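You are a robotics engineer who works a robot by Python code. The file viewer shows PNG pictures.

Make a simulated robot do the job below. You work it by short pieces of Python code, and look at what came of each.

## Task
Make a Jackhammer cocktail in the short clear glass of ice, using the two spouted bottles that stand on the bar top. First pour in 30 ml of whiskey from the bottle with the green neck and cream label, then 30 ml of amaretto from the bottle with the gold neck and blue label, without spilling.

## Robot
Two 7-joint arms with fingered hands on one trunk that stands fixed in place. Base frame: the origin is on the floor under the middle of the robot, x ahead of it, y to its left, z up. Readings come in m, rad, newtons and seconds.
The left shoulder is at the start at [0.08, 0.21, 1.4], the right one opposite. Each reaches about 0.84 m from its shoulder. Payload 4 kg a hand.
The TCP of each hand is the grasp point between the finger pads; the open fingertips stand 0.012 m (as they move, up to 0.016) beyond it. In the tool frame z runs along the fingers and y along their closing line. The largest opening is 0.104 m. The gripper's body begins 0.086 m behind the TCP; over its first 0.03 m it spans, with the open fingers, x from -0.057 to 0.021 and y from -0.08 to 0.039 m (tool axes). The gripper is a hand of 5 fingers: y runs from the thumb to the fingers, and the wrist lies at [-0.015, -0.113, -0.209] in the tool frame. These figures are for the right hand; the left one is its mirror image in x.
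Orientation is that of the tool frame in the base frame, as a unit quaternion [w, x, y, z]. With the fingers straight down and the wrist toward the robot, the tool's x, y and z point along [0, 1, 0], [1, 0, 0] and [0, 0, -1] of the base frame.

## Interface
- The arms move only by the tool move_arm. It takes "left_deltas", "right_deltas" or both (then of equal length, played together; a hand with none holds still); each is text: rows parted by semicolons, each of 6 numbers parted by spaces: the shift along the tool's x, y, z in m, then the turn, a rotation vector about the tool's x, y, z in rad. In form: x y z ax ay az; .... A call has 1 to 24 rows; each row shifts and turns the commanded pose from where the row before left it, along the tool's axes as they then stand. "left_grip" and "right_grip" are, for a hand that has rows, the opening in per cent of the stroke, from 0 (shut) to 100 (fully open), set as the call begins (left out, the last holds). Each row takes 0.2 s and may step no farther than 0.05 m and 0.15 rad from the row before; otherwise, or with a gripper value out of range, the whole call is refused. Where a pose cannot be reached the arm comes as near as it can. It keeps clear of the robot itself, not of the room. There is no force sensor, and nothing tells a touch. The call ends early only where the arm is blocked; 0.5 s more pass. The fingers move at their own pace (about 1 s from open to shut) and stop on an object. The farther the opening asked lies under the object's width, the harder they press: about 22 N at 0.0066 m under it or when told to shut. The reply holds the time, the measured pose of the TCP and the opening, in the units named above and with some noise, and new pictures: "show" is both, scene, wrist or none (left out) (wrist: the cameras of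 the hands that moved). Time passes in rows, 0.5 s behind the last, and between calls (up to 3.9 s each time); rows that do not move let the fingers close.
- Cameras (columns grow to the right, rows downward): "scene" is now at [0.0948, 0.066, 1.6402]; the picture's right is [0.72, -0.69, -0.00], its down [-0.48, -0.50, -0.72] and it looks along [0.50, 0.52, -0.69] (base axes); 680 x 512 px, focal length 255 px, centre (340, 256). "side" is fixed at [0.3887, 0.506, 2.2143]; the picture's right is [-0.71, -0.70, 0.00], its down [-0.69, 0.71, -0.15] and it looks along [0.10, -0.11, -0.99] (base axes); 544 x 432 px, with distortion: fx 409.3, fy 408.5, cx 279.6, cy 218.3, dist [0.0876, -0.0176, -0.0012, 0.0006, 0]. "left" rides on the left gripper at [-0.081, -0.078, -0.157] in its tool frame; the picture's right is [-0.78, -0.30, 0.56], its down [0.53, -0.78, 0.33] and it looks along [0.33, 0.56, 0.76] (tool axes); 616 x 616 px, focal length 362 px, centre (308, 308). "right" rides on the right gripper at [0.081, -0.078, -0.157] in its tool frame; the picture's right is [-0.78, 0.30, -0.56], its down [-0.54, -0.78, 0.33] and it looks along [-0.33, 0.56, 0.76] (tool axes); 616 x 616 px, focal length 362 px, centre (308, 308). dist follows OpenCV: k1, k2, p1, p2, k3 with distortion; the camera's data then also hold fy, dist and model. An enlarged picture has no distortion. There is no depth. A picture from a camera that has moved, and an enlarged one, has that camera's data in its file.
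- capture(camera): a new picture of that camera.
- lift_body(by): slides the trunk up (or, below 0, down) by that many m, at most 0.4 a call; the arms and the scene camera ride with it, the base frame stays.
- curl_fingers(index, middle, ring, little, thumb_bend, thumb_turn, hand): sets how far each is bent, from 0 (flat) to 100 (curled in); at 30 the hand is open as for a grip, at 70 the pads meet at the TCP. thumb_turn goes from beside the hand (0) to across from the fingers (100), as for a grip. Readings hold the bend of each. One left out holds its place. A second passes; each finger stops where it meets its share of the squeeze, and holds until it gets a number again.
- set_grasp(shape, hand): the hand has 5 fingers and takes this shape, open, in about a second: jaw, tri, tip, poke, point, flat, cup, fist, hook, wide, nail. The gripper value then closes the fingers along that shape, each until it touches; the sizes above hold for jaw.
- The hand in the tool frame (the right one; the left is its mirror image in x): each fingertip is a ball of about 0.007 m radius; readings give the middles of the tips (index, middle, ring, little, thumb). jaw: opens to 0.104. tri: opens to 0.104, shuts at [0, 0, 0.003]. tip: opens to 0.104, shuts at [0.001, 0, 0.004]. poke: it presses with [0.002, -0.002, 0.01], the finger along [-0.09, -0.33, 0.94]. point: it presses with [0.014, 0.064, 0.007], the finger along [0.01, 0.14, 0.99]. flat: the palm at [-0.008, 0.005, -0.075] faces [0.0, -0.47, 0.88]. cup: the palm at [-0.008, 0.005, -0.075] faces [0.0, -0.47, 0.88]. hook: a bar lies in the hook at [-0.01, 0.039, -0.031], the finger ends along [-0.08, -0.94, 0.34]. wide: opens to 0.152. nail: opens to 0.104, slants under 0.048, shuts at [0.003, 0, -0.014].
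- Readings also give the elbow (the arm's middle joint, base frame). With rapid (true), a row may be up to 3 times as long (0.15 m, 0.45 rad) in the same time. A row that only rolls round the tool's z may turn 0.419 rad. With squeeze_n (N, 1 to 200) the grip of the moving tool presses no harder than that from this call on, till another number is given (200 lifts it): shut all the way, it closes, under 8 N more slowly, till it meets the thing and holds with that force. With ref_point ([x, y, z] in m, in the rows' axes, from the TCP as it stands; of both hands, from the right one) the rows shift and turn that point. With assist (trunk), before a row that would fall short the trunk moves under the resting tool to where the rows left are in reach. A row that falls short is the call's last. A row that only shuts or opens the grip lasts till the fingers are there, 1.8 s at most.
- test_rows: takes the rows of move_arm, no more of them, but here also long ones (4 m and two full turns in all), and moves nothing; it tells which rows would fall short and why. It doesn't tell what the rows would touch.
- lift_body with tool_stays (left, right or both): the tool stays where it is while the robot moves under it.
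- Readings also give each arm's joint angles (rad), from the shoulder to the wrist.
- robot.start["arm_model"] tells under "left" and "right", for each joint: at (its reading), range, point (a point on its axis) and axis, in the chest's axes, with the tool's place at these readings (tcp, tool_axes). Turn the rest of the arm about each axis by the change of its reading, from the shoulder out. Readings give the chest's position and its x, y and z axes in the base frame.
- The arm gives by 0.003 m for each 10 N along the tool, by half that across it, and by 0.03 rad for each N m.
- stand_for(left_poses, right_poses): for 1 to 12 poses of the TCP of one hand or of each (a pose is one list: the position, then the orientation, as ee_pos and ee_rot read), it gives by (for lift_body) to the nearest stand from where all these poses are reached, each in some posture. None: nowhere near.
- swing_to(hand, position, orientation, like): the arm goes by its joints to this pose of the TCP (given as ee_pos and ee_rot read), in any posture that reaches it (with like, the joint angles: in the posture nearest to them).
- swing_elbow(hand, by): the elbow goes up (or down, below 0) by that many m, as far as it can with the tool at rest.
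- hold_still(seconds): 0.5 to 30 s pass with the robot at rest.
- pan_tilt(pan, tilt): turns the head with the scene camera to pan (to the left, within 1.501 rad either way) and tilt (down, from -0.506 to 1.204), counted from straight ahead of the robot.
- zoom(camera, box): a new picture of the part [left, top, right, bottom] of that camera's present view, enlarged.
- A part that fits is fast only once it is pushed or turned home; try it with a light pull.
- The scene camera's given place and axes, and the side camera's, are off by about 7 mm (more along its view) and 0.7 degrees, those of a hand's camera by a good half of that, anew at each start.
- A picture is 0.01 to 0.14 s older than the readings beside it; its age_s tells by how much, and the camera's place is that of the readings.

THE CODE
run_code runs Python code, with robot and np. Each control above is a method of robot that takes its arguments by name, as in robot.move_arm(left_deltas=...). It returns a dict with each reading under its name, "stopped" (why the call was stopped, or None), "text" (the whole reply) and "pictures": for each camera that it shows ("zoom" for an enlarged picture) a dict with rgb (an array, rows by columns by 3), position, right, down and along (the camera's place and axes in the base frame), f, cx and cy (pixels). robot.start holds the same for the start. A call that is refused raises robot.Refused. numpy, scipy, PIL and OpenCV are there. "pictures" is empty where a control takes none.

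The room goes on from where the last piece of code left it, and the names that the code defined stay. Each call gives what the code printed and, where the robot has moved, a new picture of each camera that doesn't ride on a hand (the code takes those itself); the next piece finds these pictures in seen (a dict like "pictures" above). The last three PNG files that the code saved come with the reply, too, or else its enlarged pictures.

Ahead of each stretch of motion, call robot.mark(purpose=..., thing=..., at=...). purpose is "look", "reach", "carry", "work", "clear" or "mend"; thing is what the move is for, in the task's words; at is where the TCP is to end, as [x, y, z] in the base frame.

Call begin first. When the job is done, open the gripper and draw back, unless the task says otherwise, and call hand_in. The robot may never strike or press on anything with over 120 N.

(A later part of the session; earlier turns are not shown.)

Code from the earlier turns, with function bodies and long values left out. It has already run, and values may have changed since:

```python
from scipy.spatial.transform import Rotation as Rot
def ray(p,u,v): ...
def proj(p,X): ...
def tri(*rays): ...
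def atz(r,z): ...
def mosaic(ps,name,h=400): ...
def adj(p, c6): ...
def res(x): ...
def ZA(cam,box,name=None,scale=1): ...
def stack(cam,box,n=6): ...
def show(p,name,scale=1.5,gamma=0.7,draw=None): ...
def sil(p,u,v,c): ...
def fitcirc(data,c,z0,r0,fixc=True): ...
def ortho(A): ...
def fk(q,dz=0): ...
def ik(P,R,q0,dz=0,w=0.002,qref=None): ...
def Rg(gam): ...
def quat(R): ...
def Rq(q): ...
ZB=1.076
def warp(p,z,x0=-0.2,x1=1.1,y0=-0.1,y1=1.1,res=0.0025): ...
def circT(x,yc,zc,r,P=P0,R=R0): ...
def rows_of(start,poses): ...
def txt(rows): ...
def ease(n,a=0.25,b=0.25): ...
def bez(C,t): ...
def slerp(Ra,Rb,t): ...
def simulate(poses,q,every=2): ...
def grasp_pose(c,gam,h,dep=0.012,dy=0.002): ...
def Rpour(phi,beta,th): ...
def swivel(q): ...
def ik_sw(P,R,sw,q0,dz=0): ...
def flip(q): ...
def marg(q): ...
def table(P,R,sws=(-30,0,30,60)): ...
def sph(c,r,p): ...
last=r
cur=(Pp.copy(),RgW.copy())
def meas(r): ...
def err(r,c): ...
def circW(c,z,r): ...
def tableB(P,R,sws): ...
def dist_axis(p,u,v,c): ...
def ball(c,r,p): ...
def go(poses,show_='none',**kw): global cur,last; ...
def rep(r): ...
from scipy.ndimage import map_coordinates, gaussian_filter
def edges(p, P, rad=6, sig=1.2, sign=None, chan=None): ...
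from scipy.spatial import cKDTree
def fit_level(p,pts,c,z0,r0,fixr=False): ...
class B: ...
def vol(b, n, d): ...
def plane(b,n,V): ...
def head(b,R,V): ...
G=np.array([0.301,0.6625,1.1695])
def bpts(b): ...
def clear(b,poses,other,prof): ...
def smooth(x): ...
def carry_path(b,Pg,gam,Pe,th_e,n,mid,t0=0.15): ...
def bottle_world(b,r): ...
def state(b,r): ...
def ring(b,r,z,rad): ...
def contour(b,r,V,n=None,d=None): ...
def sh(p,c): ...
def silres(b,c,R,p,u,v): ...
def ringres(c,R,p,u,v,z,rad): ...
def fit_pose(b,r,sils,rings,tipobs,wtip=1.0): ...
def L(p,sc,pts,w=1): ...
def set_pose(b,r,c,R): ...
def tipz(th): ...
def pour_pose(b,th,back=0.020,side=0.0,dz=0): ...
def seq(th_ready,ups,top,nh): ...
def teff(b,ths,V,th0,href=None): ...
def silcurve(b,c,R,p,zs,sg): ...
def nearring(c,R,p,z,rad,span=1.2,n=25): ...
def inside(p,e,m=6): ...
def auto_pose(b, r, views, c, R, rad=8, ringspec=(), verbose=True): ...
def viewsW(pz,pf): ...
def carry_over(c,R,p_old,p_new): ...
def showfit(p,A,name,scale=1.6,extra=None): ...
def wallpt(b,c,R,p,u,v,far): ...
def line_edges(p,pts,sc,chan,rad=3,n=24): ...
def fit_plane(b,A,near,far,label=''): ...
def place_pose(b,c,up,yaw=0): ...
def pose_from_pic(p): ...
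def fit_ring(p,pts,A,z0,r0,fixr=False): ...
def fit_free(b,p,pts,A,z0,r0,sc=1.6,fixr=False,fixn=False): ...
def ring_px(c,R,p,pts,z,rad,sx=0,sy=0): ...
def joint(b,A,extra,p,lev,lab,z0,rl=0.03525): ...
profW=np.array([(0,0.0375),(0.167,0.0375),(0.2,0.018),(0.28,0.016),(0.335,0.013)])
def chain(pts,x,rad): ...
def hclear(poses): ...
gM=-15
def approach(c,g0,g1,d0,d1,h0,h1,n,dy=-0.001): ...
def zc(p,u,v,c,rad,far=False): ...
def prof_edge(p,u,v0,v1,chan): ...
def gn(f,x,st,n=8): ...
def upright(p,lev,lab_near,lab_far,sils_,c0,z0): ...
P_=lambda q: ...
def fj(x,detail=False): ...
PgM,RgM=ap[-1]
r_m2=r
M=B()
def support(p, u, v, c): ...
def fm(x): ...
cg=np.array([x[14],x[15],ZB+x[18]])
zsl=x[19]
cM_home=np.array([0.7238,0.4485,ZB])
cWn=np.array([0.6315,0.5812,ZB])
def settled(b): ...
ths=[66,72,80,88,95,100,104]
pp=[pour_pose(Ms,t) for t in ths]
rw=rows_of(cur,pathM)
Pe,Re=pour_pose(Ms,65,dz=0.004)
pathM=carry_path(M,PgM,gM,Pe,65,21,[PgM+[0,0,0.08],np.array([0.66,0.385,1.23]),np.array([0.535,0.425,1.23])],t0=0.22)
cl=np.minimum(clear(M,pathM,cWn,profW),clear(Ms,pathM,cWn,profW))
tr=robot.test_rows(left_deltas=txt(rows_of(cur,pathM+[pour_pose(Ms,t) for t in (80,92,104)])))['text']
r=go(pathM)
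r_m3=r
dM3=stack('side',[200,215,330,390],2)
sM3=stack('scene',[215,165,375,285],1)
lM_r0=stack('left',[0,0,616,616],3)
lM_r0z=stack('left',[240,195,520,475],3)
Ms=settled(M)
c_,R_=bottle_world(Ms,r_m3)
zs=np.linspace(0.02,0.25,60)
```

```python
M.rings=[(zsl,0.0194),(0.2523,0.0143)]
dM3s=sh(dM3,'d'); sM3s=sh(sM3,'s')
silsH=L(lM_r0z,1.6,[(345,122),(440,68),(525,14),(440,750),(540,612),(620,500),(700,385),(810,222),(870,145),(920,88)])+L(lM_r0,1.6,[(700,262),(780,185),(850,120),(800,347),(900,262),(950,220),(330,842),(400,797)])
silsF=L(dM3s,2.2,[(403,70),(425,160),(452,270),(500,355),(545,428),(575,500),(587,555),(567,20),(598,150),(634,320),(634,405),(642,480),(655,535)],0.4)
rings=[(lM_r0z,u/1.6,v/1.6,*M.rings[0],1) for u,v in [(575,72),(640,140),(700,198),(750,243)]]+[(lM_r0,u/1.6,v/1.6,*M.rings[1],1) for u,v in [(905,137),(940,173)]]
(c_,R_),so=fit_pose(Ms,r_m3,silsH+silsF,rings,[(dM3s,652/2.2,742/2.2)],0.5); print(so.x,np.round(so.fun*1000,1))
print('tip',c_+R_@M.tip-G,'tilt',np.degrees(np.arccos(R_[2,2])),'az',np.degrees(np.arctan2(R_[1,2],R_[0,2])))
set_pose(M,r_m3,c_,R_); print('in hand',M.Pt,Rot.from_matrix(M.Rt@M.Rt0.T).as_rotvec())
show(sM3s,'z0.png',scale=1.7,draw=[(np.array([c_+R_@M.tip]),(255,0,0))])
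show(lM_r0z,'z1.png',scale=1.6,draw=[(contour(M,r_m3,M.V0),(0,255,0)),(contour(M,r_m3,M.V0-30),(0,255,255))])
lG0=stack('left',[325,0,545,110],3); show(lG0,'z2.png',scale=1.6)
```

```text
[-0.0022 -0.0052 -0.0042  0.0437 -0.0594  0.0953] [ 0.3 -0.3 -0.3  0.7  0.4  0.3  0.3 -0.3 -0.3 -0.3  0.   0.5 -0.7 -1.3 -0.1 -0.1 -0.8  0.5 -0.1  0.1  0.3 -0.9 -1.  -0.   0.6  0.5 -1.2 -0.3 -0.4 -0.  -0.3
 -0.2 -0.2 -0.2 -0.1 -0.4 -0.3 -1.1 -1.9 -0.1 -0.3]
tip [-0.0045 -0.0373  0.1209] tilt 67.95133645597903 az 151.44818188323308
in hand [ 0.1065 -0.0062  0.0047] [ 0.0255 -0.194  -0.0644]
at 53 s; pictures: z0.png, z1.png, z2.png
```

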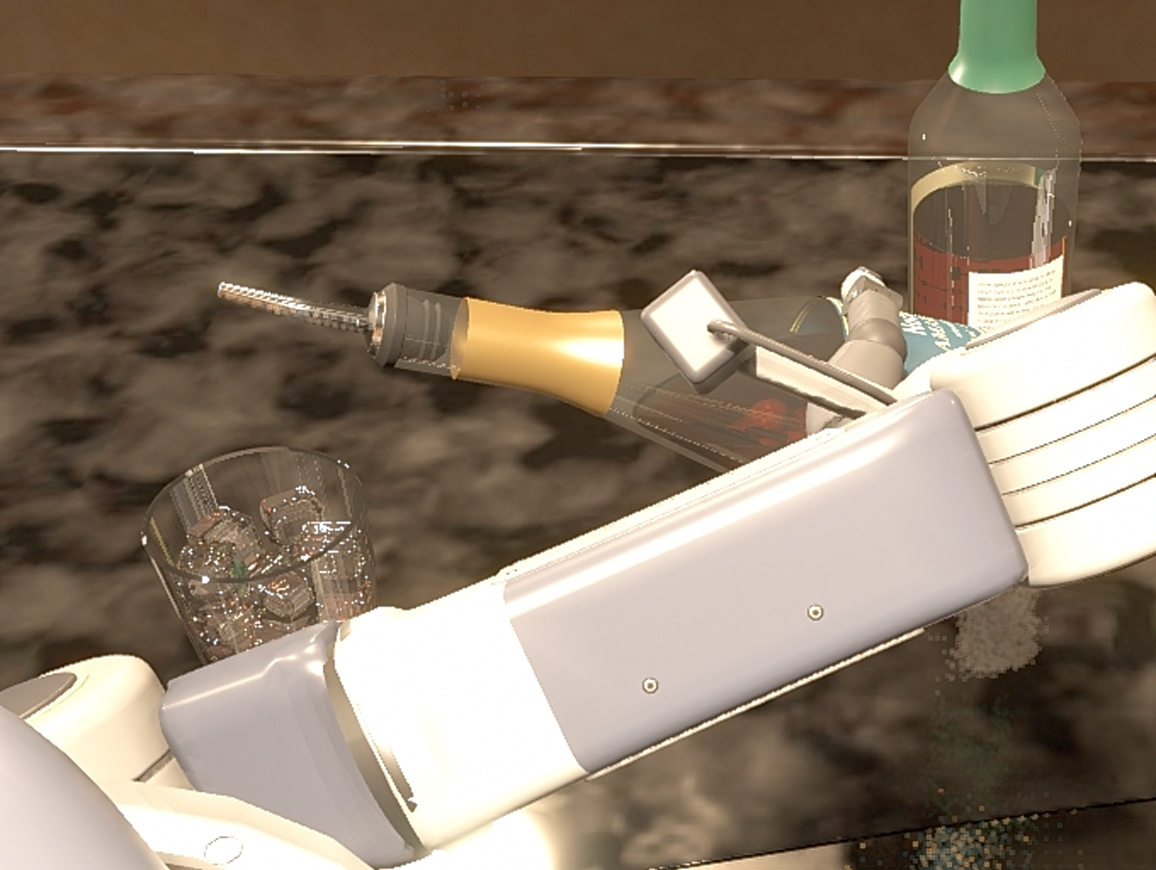

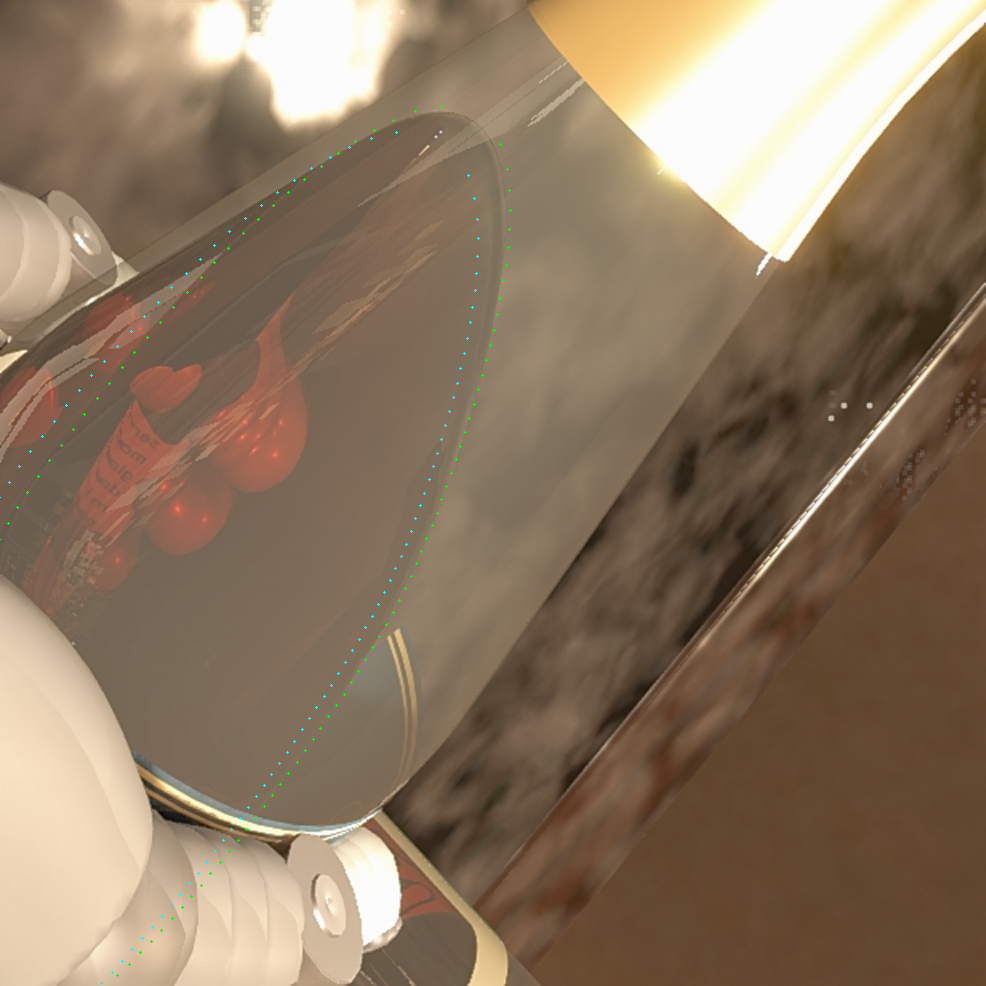

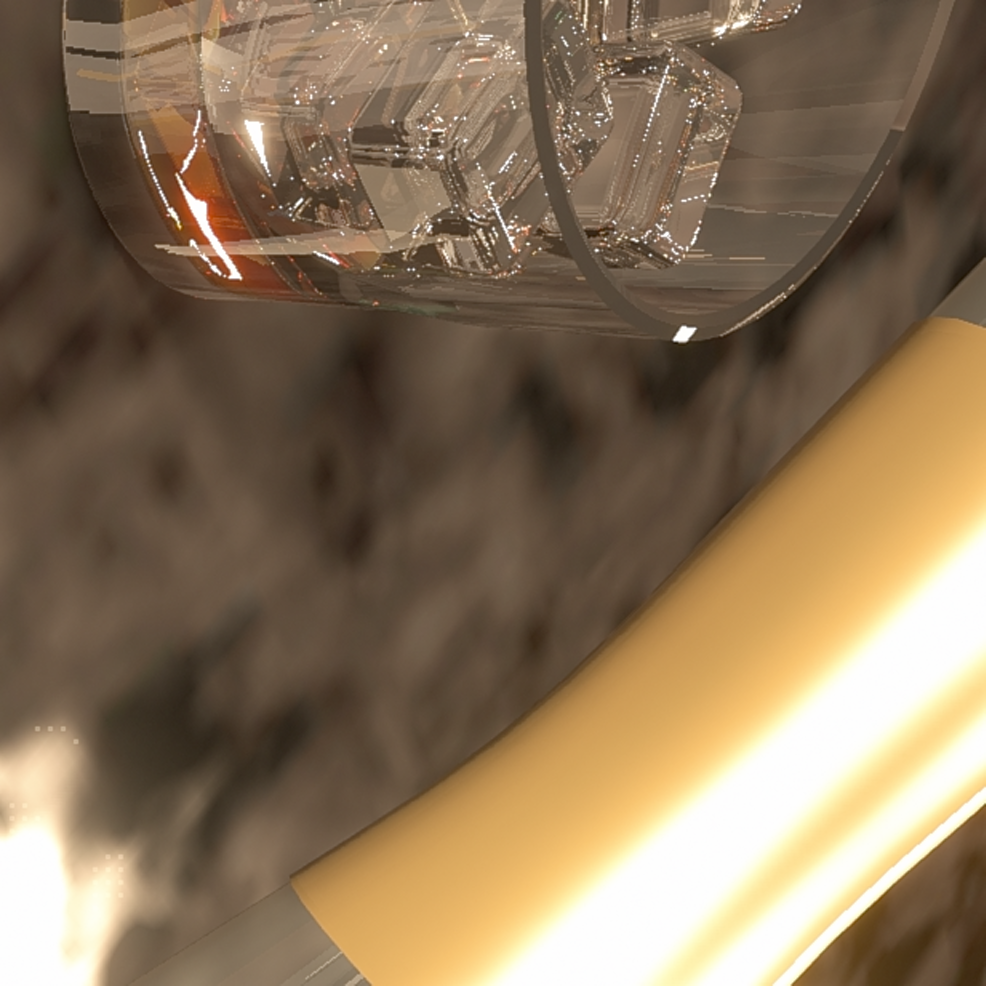

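```python
Tt,ee=tri(ray(sM3s,220/1.7,290/1.7),ray(dM3s,652/2.2,742/2.2)); print('tip tri',Tt-G,ee)
# roll about the axis is weakly seen: take the tip as triangulated
(c_,R_),so=fit_pose(M,r_m3,silsH+silsF,rings,[(dM3s,652/2.2,742/2.2),(sM3s,220/1.7,290/1.7)],0.5)
print('tip',c_+R_@M.tip-G,'tilt',np.degrees(np.arccos(R_[2,2])),'az',np.degrees(np.arctan2(R_[1,2],R_[0,2])))
set_pose(M,r_m3,c_,R_); B0=(c_,R_)
M.phi,M.beta,M.off,M.az=130,84,3.0,123
ths=[68,73,80,88,95.5,100,103]
pp=[pour_pose(M,t,back=0.018) for t in ths]
def exitdir(R): 
    d=(R@M.Rt)@np.array([np.sin(0.41),0,np.cos(0.41)]); return np.degrees([np.arctan2(d[1],d[0]),-np.arcsin(d[2])])
print(np.c_[ths,[p for p,_ in pp],clear(M,pp,cWn,profW),[np.degrees(np.arccos((R@M.Rt)[2,2])) for _,R in pp],[exitdir(R) for _,R in pp],[head(M,R,M.V0) for _,R in pp]])
Pa,Ra=cur; Pe,Re=pp[0]
path=[(Pa+(Pe-Pa)*t,slerp(Ra,Re,t)) for t in (0.2,0.5,0.8,1)]
print(clear(M,path,cWn,profW).min(0))
tr=robot.test_rows(left_deltas=txt(rows_of(cur,path+pp[1:])))['text']; print(tr)
qn=np.array(last['left_joint angles']); tableB(Pe,Re,(45,60,80)); tableB(*pp[-2],(45,60,80))
if 'every row' in tr and clear(M,pp,cWn,profW)[:,1].min()>0.04:
    robot.mark(purpose='carry',thing='amaretto spout over the glass',at=[float(v) for v in Pe])
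    r=go(path); rep(r); print(r['left_fingertips']); r_m4=r
```

```text
tip tri [-0.0015 -0.0391  0.1199] [0.0008, 0.0008]
tip [-0.0044 -0.0373  0.121 ] tilt 67.96047658426684 az 151.4522420760282
[[ 68.       0.4822   0.523    1.1977   0.0409   0.0763   0.0813  68.1425 118.8195 -14.8443  -0.0723]
 [ 73.       0.4863   0.5182   1.1882   0.0337   0.0781   0.0603  73.0281 119.0306  -9.9373  -0.0538]
 [ 80.       0.4902   0.5135   1.1795   0.0293   0.0799   0.0372  79.8774 119.1816  -3.0631  -0.0267]
 [ 88.       0.4922   0.5111   1.1902   0.0462   0.0806   0.027   87.7127 119.1588   4.7949   0.0036]
 [ 95.5      0.4915   0.5119   1.2149   0.0747   0.0804   0.0229  95.06   118.9462  12.1588   0.0335]
 [100.       0.4899   0.5138   1.2312   0.0898   0.0799   0.022   99.4671 118.7229  16.5737   0.0525]
 [103.       0.4884   0.5156   1.2426   0.1006   0.0825   0.022  102.4038 118.5301  19.5148   0.0652]]
[0.0409 0.0599 0.0813]
every row is in reach
left fingertips at the last pose, as now bent (base frame): [[0.489, 0.515, 1.204], [0.499, 0.503, 1.207], [0.507, 0.487, 1.208], [0.506, 0.468, 1.209], [0.489, 0.526, 1.28]]
   sw 45 [ 1.31  0.8  -1.27  1.82 -0.03 -1.61 -2.61] m 0.39 el [0.12 0.42 1.19] 
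   sw 60 [ 1.36  1.   -1.46  1.82  0.14 -1.6  -2.4 ] m 0.4 el [0.11 0.46 1.24] 
   sw 80 [ 1.37  1.27 -1.68  1.82  0.35 -1.54 -2.13] m 0.47 el [0.12 0.5  1.32] 
   sw 45 [ 1.44  0.88 -1.14  1.9   0.45 -1.44 -2.37] m 0.43 el [0.09 0.44 1.2 ] 
   sw 60 [ 1.52  1.08 -1.34  1.9   0.56 -1.33 -2.18] m 0.34 el [0.07 0.47 1.26] 
   sw 80 [ 1.56  1.37 -1.56  1.9   0.69 -1.17 -1.94] m 0.31 el [0.06 0.5  1.34] 
t 54.6 stopped None pos [0.4829, 0.5237, 1.1978] err [0.0007 0.0007 0.0001] [-0.0008  0.0028 -0.004 ] w 0.06 
 q [ 1.374  1.033 -1.464  1.845  0.171 -1.621 -2.388] sw 62 el [0.1129, 0.4678, 1.239] chest [0.0044, 0.0025, 1.3937] bend [46.0, 46.0, 44.0, 43.0, 47.0, 100.0]
[[-0.0063, 0.0388, 0.0053], [0.0127, 0.0382, 0.0041], [0.0279, 0.0411, -0.0014], [0.0431, 0.0443, -0.0129], [-0.0006, -0.039, 0.0026]]
at 55 s; pictures: scene, side
```

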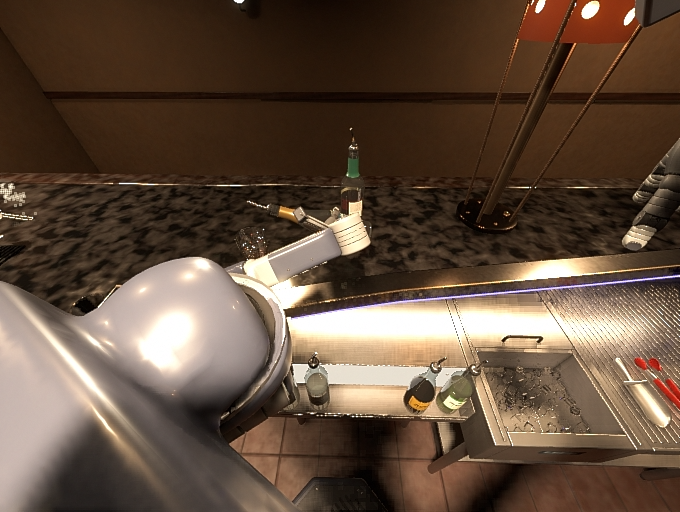

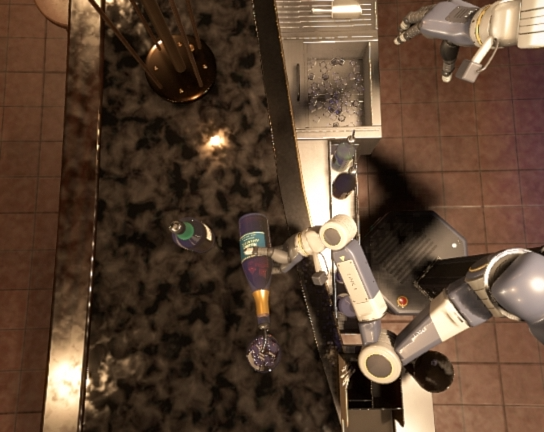

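```python
def shots():
    o=B(); o.d=sh(stack('side',[215,205,315,385],2),'d'); o.s=sh(stack('scene',[220,190,310,275],2),'s')
    o.f=stack('left',[0,0,616,616],3); o.z=stack('left',[240,170,530,460],4); o.g=stack('left',[325,0,525,130],3); o.dg=sh(stack('side',[215,300,315,390],2),'d')
    o.l=stack('left',[300,215,420,395],3)
    return o
S0=shots()
c_,R_=bottle_world(M,r_m4)
show(S0.s,'z0.png',scale=1.5,draw=[(np.array([c_+R_@M.tip]),(255,0,0))])
show(S0.dg,'z1.png',scale=1.6,draw=[(np.array([c_+R_@M.tip]),(255,0,0))])
zs=np.linspace(0.02,0.25,60)
show(S0.f,'z2.png',scale=1.6,draw=[(silcurve(M,c_,R_,S0.f,zs,1),(255,0,0)),(silcurve(M,c_,R_,S0.f,zs,-1),(0,0,255))])
```

```text
at 55 s; pictures: z0.png, z1.png, z2.png
```

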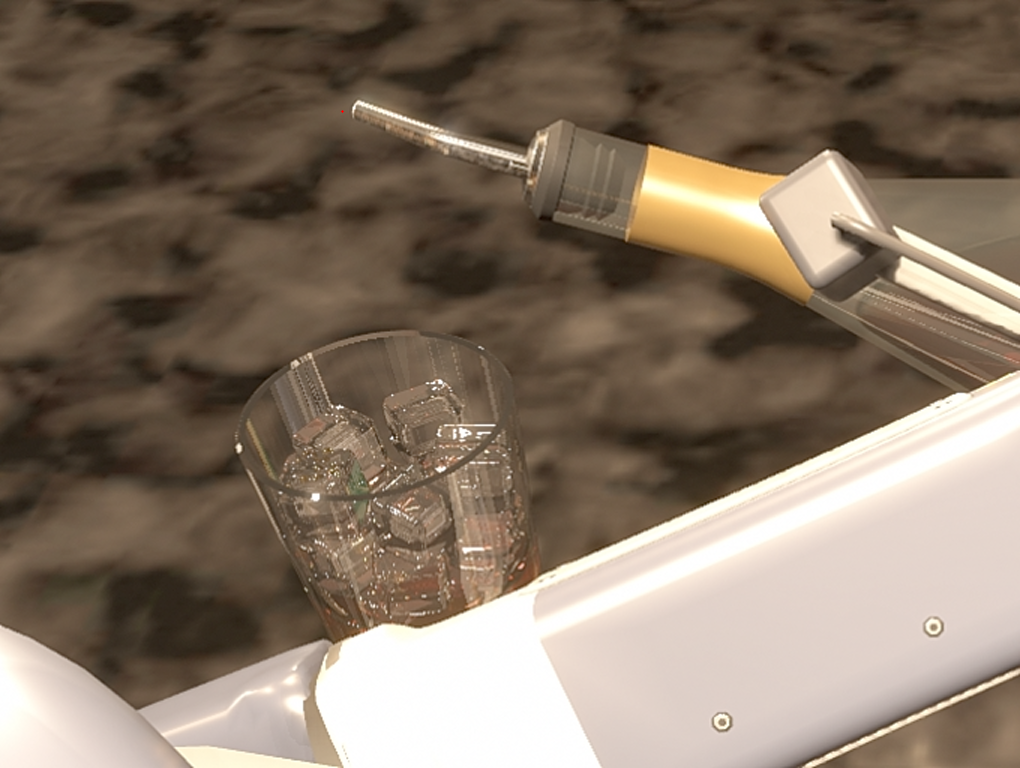

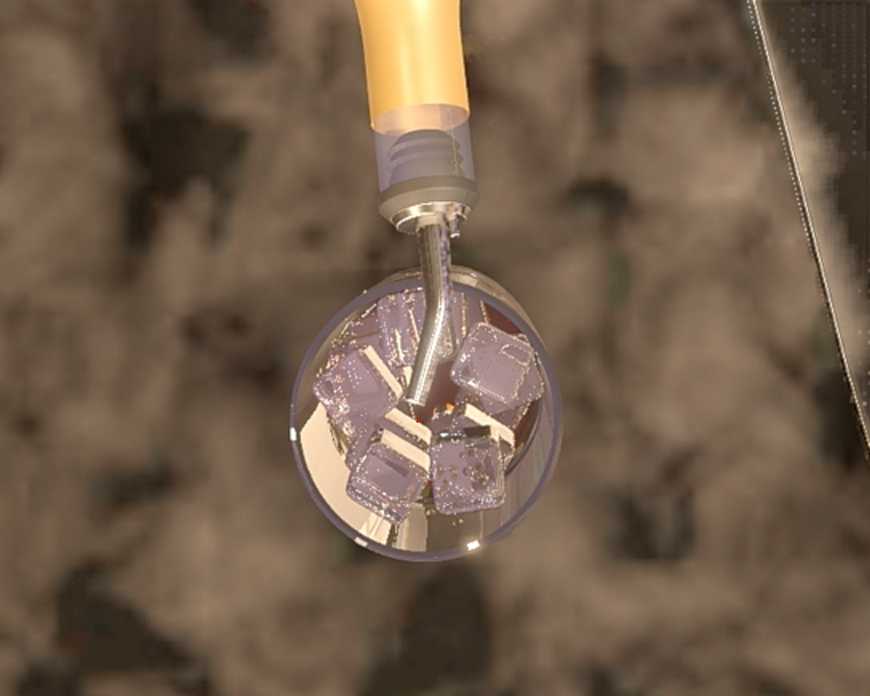

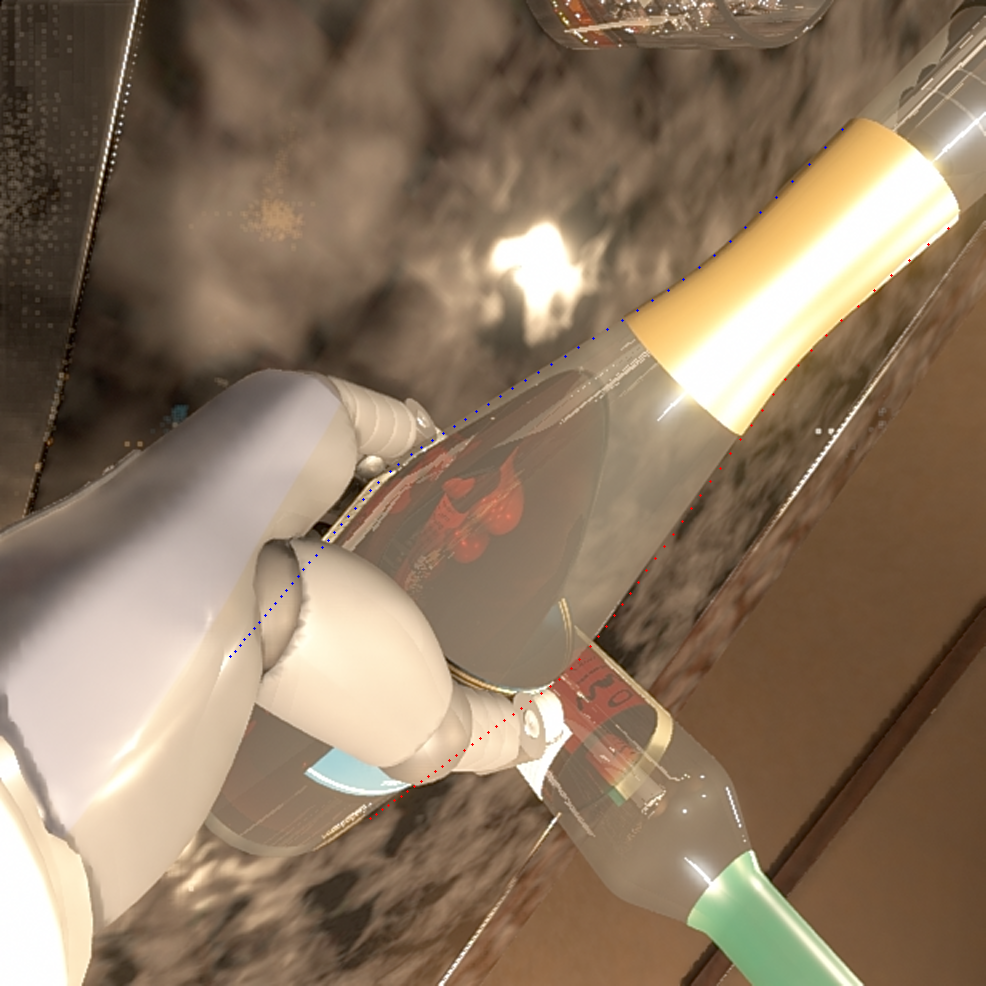

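```python
def viewsM(pz,pf): return [(pz,[(1,0.128,0.194),(-1,0.145,0.194),(1,0.2,0.215),(-1,0.2,0.215)],[0],1),(pf,[(1,0.215,0.249),(-1,0.215,0.249),(1,0.015,0.04)],[1],0.6)]
def poseM(pz,pf,c,R):
    A=auto_pose(M,None,viewsM(pz,pf),c,R,rad=8,ringspec=M.rings,verbose=False)
    return auto_pose(M,None,viewsM(pz,pf),A[0],A[1],rad=4,ringspec=M.rings)
def far_curve(b,c,R,p,n,d,z0,z1,npt=40):
    zs=np.linspace(z0,z1,npt); rr=np.interp(zs,*b.prof.T); h=np.hypot(n[0],n[1]); e1=np.array([n[0],n[1],0])/h; e2=np.array([-e1[1],e1[0],0])
    o=R.T@(p['position']-c); sg=-np.sign(o@e2); u=(d-n[2]*zs)/h; ok=np.abs(u)<rr*0.995; w=np.sqrt(np.maximum(rr**2-u**2,0))
    return c+(u[ok,None]*e1+sg*w[ok,None]*e2+zs[ok,None]*np.array([0,0,1.]))@R.T
Bm3=poseM(lM_r0z,lM_r0,*B0); Bm4=poseM(S0.z,S0.f,*carry_over(Bm3[0],Bm3[1],lM_r0z,S0.z))
showfit(S0.z,Bm4,'z0.png'); show(S0.l,'z1.png',scale=1.6); show(S0.d,'z2.png',scale=2.2)
```

```text
pose n 100 med 8e-05 tilt 67.87 az 151.41 tip-G [-0.0048 -0.0373  0.1213]
pose n 103 med 0.0001 tilt 67.53 az 142.04 tip-G [ 0.0122 -0.0152  0.1112]
at 55 s; pictures: z0.png, z1.png, z2.png
```

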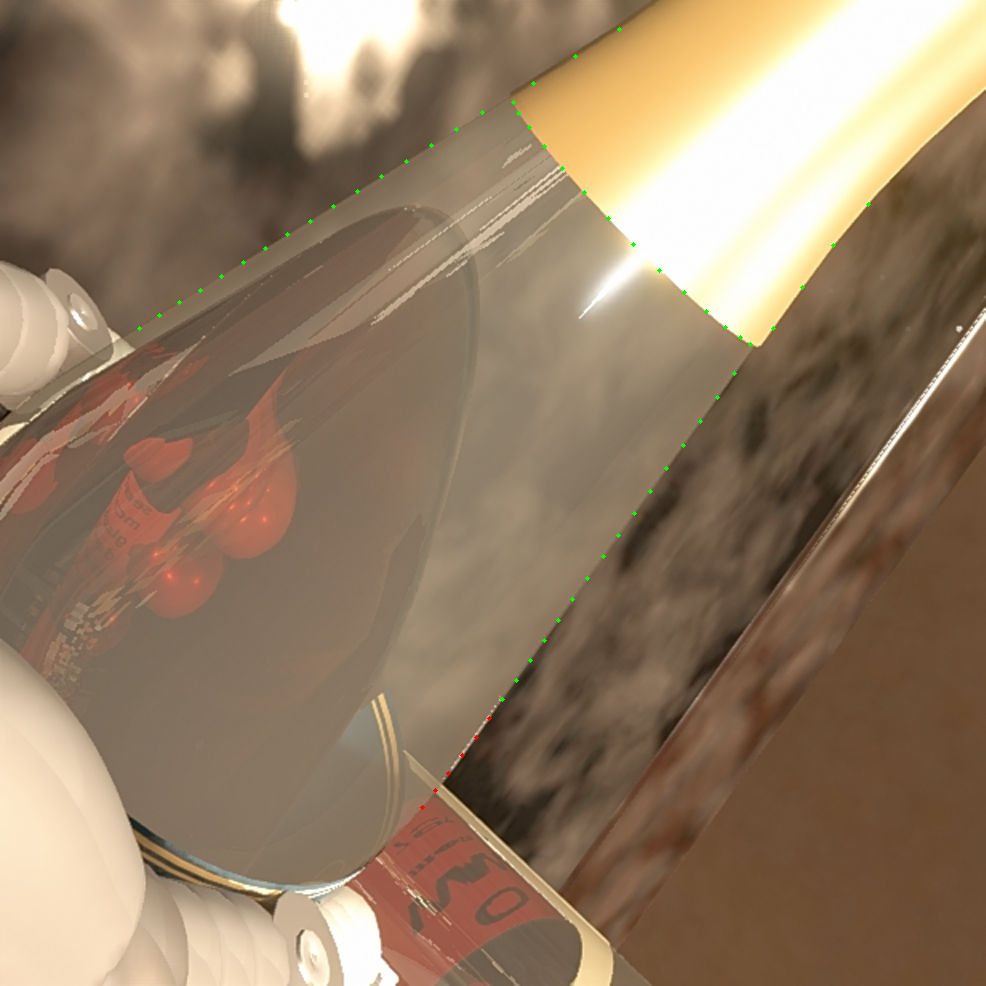

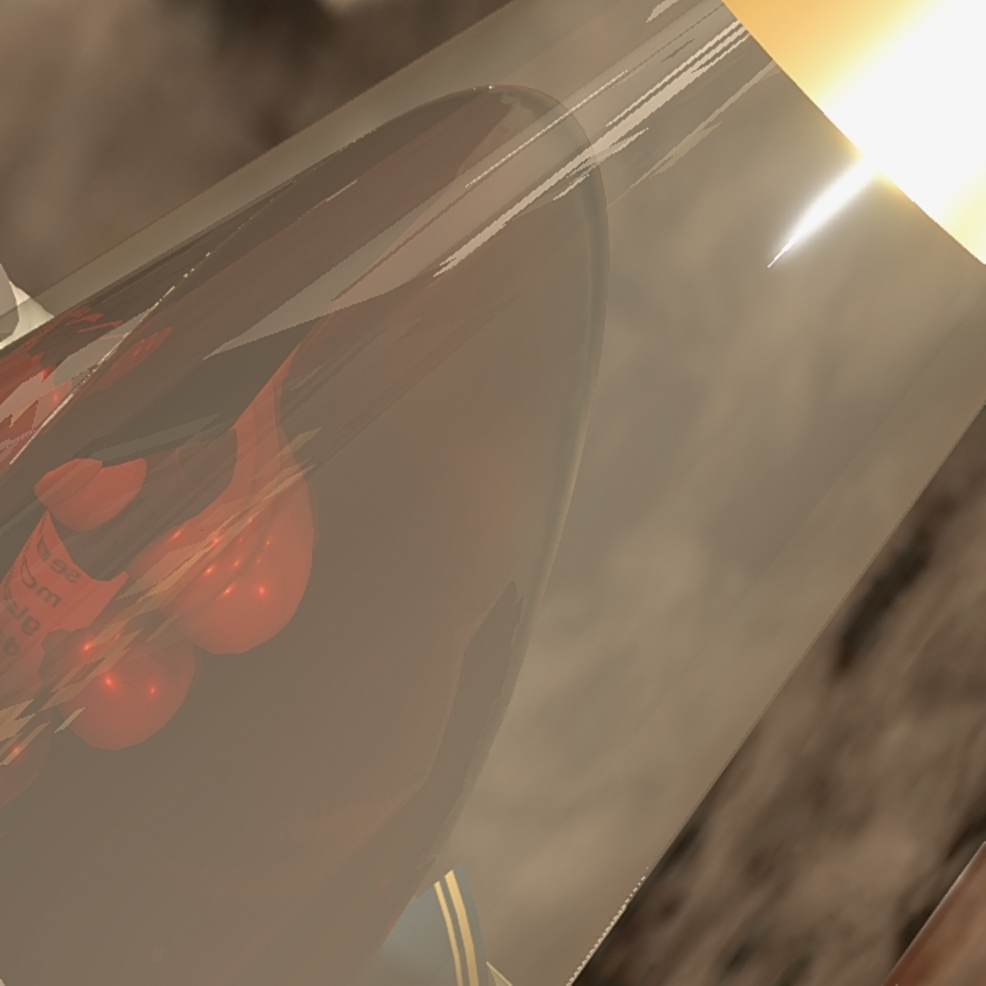

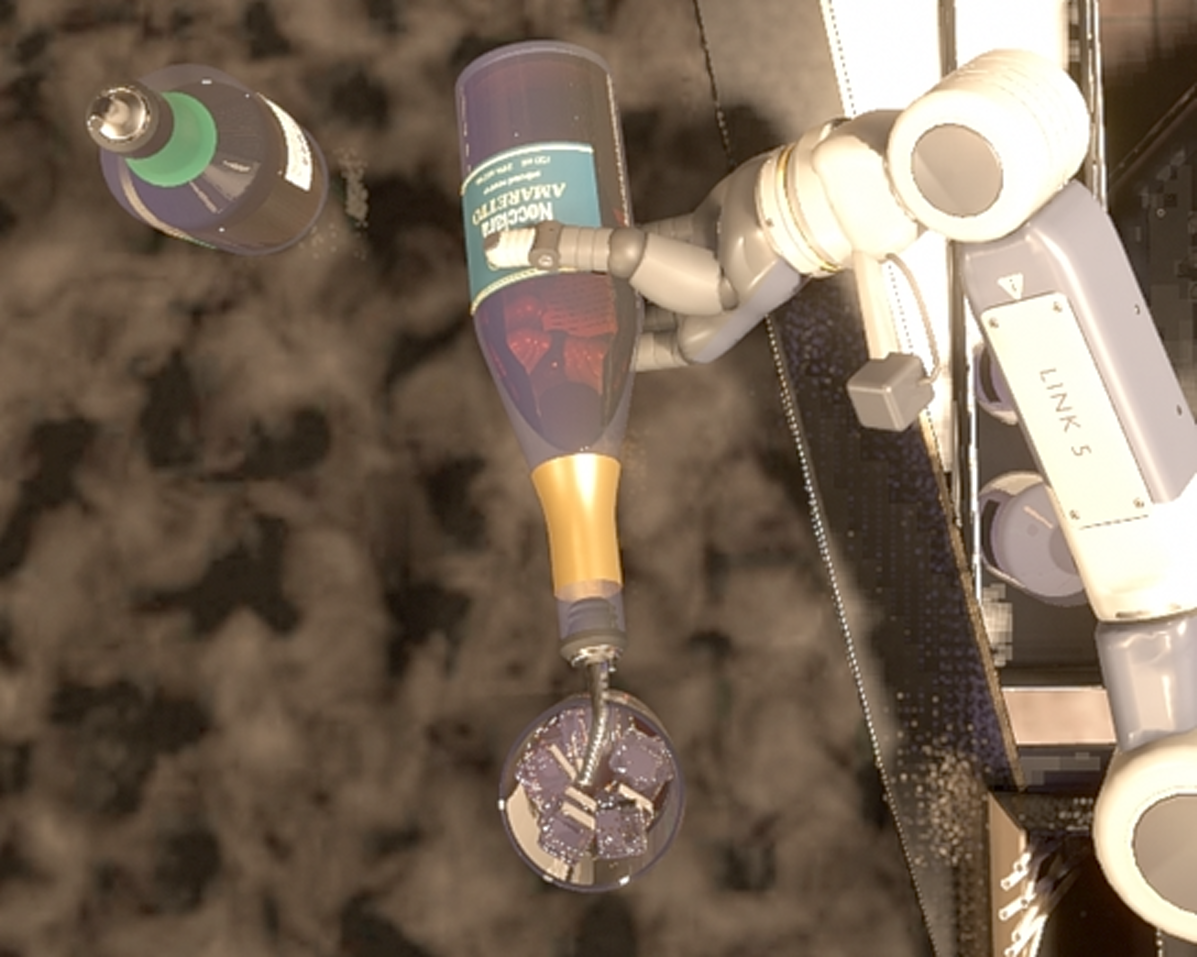

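```python
def contour_az(b,n,d,angs):
    h=np.hypot(n[0],n[1]); e1=-np.array([n[0],n[1],0])/h; e2=np.array([-e1[1],e1[0],0]); zs=np.arange(0.02,0.23,0.0002); rr=np.interp(zs,*b.prof.T); out=[]
    for t in angs:
        e=np.cos(t)*e1+np.sin(t)*e2; g=rr*(e@n)+n[2]*zs-d; z=np.interp(0,np.maximum.accumulate(g),zs); out.append(np.interp(z,*b.prof.T)*e+[0,0,z])
    return np.array(out),e2
def level_auto(b,A,p,V,a0=-0.6,a1=1.55,rad=12,near=None,label=''):
    c,R=A[:2]; n0=R.T@[0,0,1.]; o=R.T@(p['position']-c); _,e2=contour_az(b,n0,plane(b,n0,V),[0]); sg=-np.sign(o@e2)
    t1=np.cross(n0,[0,0,1.]); t1/=np.linalg.norm(t1); t2=np.cross(t1,n0); piv=np.array([0,0,0.12])
    def pl(x): n=n0+x[1]*t2+x[2]*t1; n/=np.linalg.norm(n); return n,n@piv+x[0]
    def curve(x,an): return c+contour_az(b,*pl(x),an*sg)[0]@R.T
    x=np.array([plane(b,n0,V)-n0@piv,0,0]); an=np.linspace(a0,a1,70); dense=np.linspace(-1.9,1.9,500); k=p['f']/769
    def resid(x,pts):
        uv=proj(p,curve(x,dense)); _,i=cKDTree(uv).query(pts); i=np.clip(i,1,498); t=uv[i+1]-uv[i-1]; t/=np.linalg.norm(t,axis=1)[:,None]; dd=pts-uv[i]; return (dd[:,0]*t[:,1]-dd[:,1]*t[:,0])/k
    for rd in (rad,5,3):
        Q=curve(x,an); uv=proj(p,Q); t=np.gradient(uv,axis=0); nn=np.stack([t[:,1],-t[:,0]],1); s_=np.sign(((uv-uv.mean(0))*nn).sum())
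        e=edges(p,Q,rad=rd*k,sig=0.9*k,chan=s_*np.array([0.3,0.5,0.3])); e=e[inside(p,e)&(e[:,2]>0.6/k)&(e[:,2]<9/k)]; pts=e[:,:2]
        if near is not None: pts=np.vstack([pts]+[np.array(near)/1.6-0.19]*3)
        w=np.ones(len(pts))
        for it in range(4):
            xf,ef=gn(lambda y:w*resid(np.r_[y,0,0],pts),x[:1],[5e-5],n=1); x=np.r_[xf,0,0]; w=1/np.sqrt(1+(resid(x,pts)/1.0)**2)
    xf=x.copy(); w=np.ones(len(pts))
    for it in range(6):
        x,_=gn(lambda y:np.r_[w*resid(y,pts),y[2]/0.01],x,[5e-5,1e-3,1e-3],n=1); w=1/np.sqrt(1+(resid(x,pts)/0.7)**2)
    out=dict(fixed=vol(b,*pl(xf)),free=vol(b,*pl(x)),dt=np.degrees(x[1]),dl=np.degrees(x[2]),n=len(pts),med=np.median(np.abs(resid(x,pts))))
    print(label,{k_:round(float(v),2) for k_,v in out.items()}); out['pts']=pts; return out
k3=level_auto(M,Bm3,lM_r0z,M.V0-5,label='pose 3 z')
k4=level_auto(M,Bm4,S0.z,M.V0-5,label='pose 4 z')
k4l=level_auto(M,Bm4,S0.l,M.V0-5,label='pose 4 l')
k4n=level_auto(M,Bm4,S0.l,M.V0-5,near=[(10,463),(60,409),(105,360),(185,275),(210,255)],label='pose 4 l+near')
showfit(S0.l,Bm4,'z0.png',extra=k4n['pts']); showfit(lM_r0z,Bm3,'z1.png',extra=k3['pts'])
```

```text
pose 3 z {'fixed': 485.12, 'free': 494.91, 'dt': 0.93, 'dl': -0.36, 'n': 50.0, 'med': 1.13}
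pose 4 z {'fixed': 480.87, 'free': 479.58, 'dt': 0.03, 'dl': 1.27, 'n': 62.0, 'med': 0.39}
pose 4 l {'fixed': 480.93, 'free': 480.6, 'dt': 0.12, 'dl': 1.22, 'n': 62.0, 'med': 0.56}
pose 4 l+near {'fixed': 481.45, 'free': 493.75, 'dt': 1.25, 'dl': -0.03, 'n': 76.0, 'med': 0.86}
at 55 s; pictures: z0.png, z1.png
```

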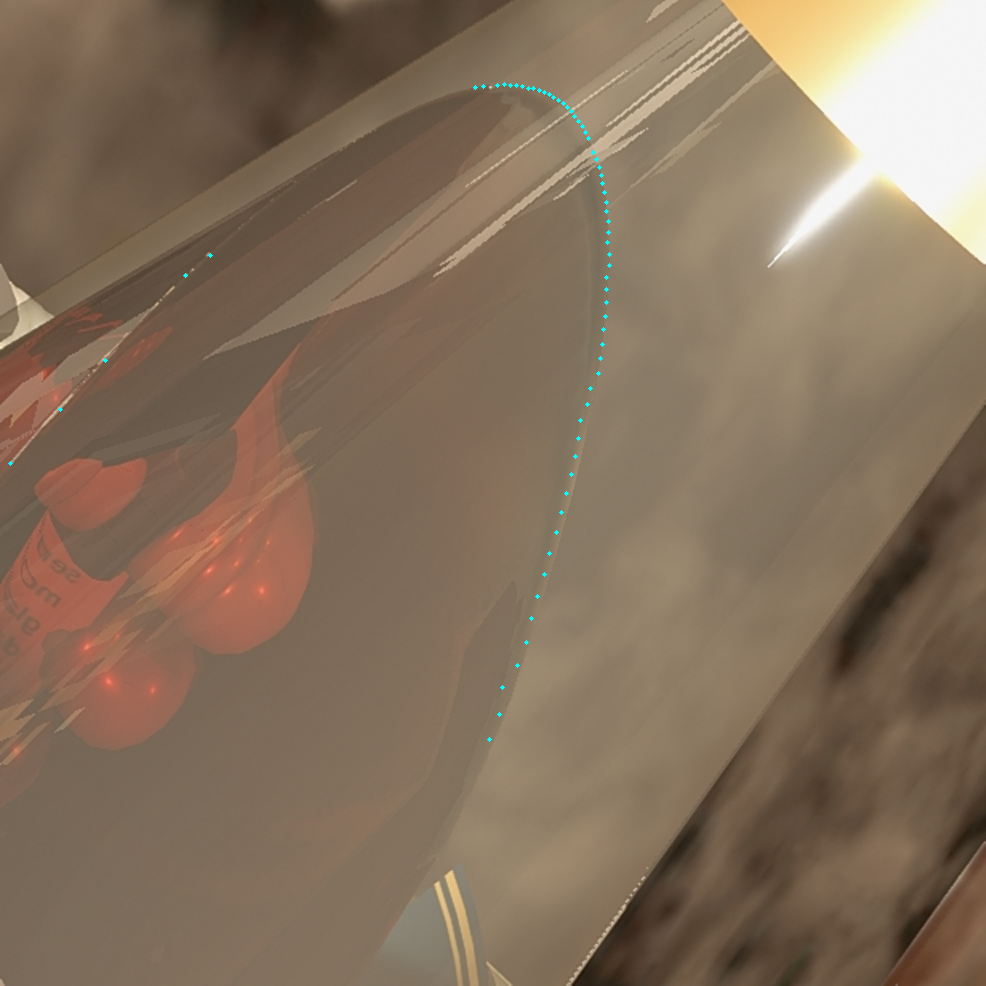

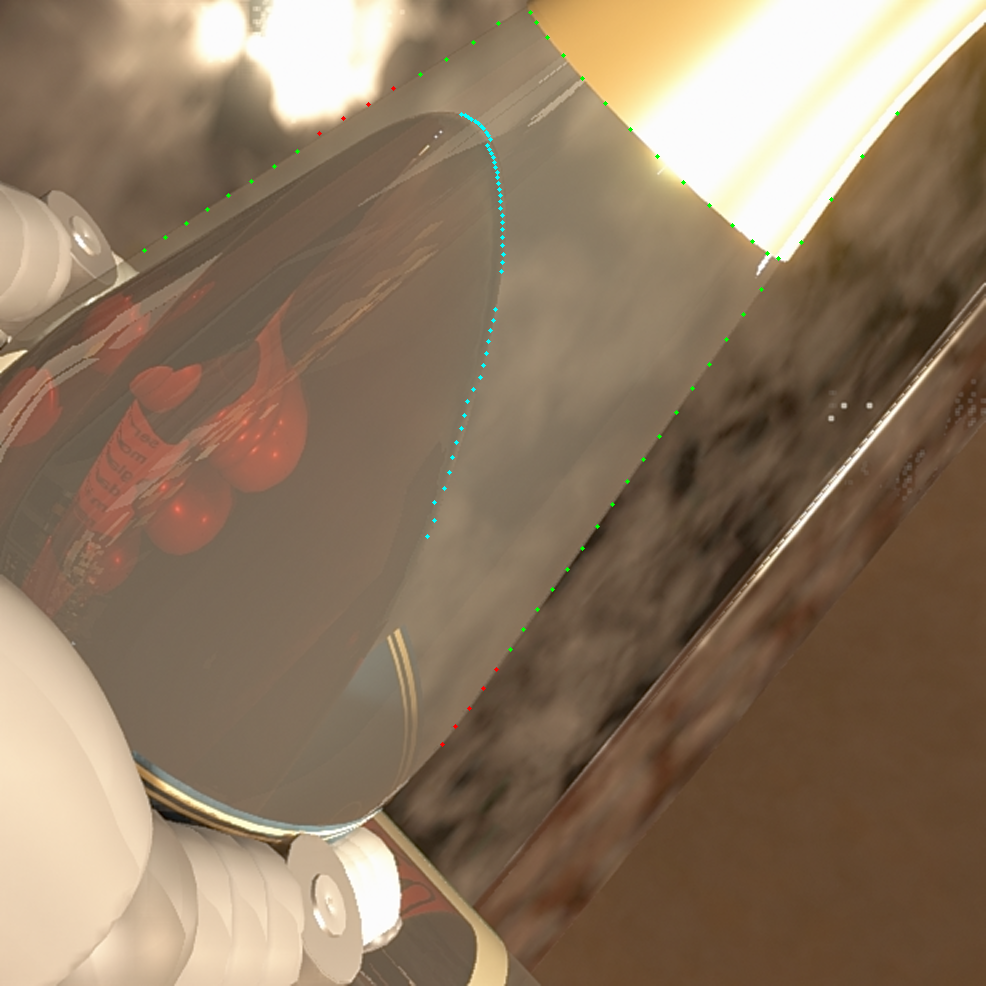

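```python
r=robot.hold_still(seconds=1.5); last=r; rep(r); r_m5=r
def shots2():
    o=B(); o.f=stack('left',[0,0,616,616],3); o.z=stack('left',[240,170,530,460],4)
    o.n=stack('left',[225,245,328,348],4); o.r=stack('left',[300,325,403,428],4); o.l=stack('left',[300,215,420,395],3)
    return o
T0=shots2()
Bm5=poseM(T0.z,T0.f,*carry_over(Bm4[0],Bm4[1],S0.z,T0.z))
k5=level_auto(M,Bm5,T0.z,M.V0-5,label='z'); k5l=level_auto(M,Bm5,T0.l,M.V0-5,label='l')
def showc(p,name,scale=1.6):
    x=p['rgb'].astype(float); m=gaussian_filter(x,(25,25,0)); y=np.clip(m*0.8+25+(x-m)*3,0,255); show(dict(p,rgb=y),name,scale=scale,gamma=0.85)
showc(T0.n,'z0.png'); showc(T0.r,'z1.png'); showc(T0.z,'z2.png')
```

```text
t 56.1 stopped None pos [0.4827, 0.5238, 1.198] err [0.0005 0.0008 0.0003] [-0.0008  0.0028 -0.004 ] w 0.06 
 q [ 1.374  1.033 -1.464  1.845  0.171 -1.621 -2.388] sw 62 el [0.1129, 0.4678, 1.239] chest [0.0043, 0.0025, 1.3937] bend [46.0, 46.0, 44.0, 43.0, 47.0, 100.0]
pose n 103 med 0.0001 tilt 67.56 az 142.15 tip-G [ 0.0117 -0.0153  0.1113]
z {'fixed': 485.16, 'free': 480.66, 'dt': -0.28, 'dl': 1.16, 'n': 59.0, 'med': 0.54}
l {'fixed': 485.3, 'free': 482.17, 'dt': -0.15, 'dl': 1.2, 'n': 61.0, 'med': 0.49}
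at 56 s; pictures: scene, side, z0.png, z1.png, z2.png
```

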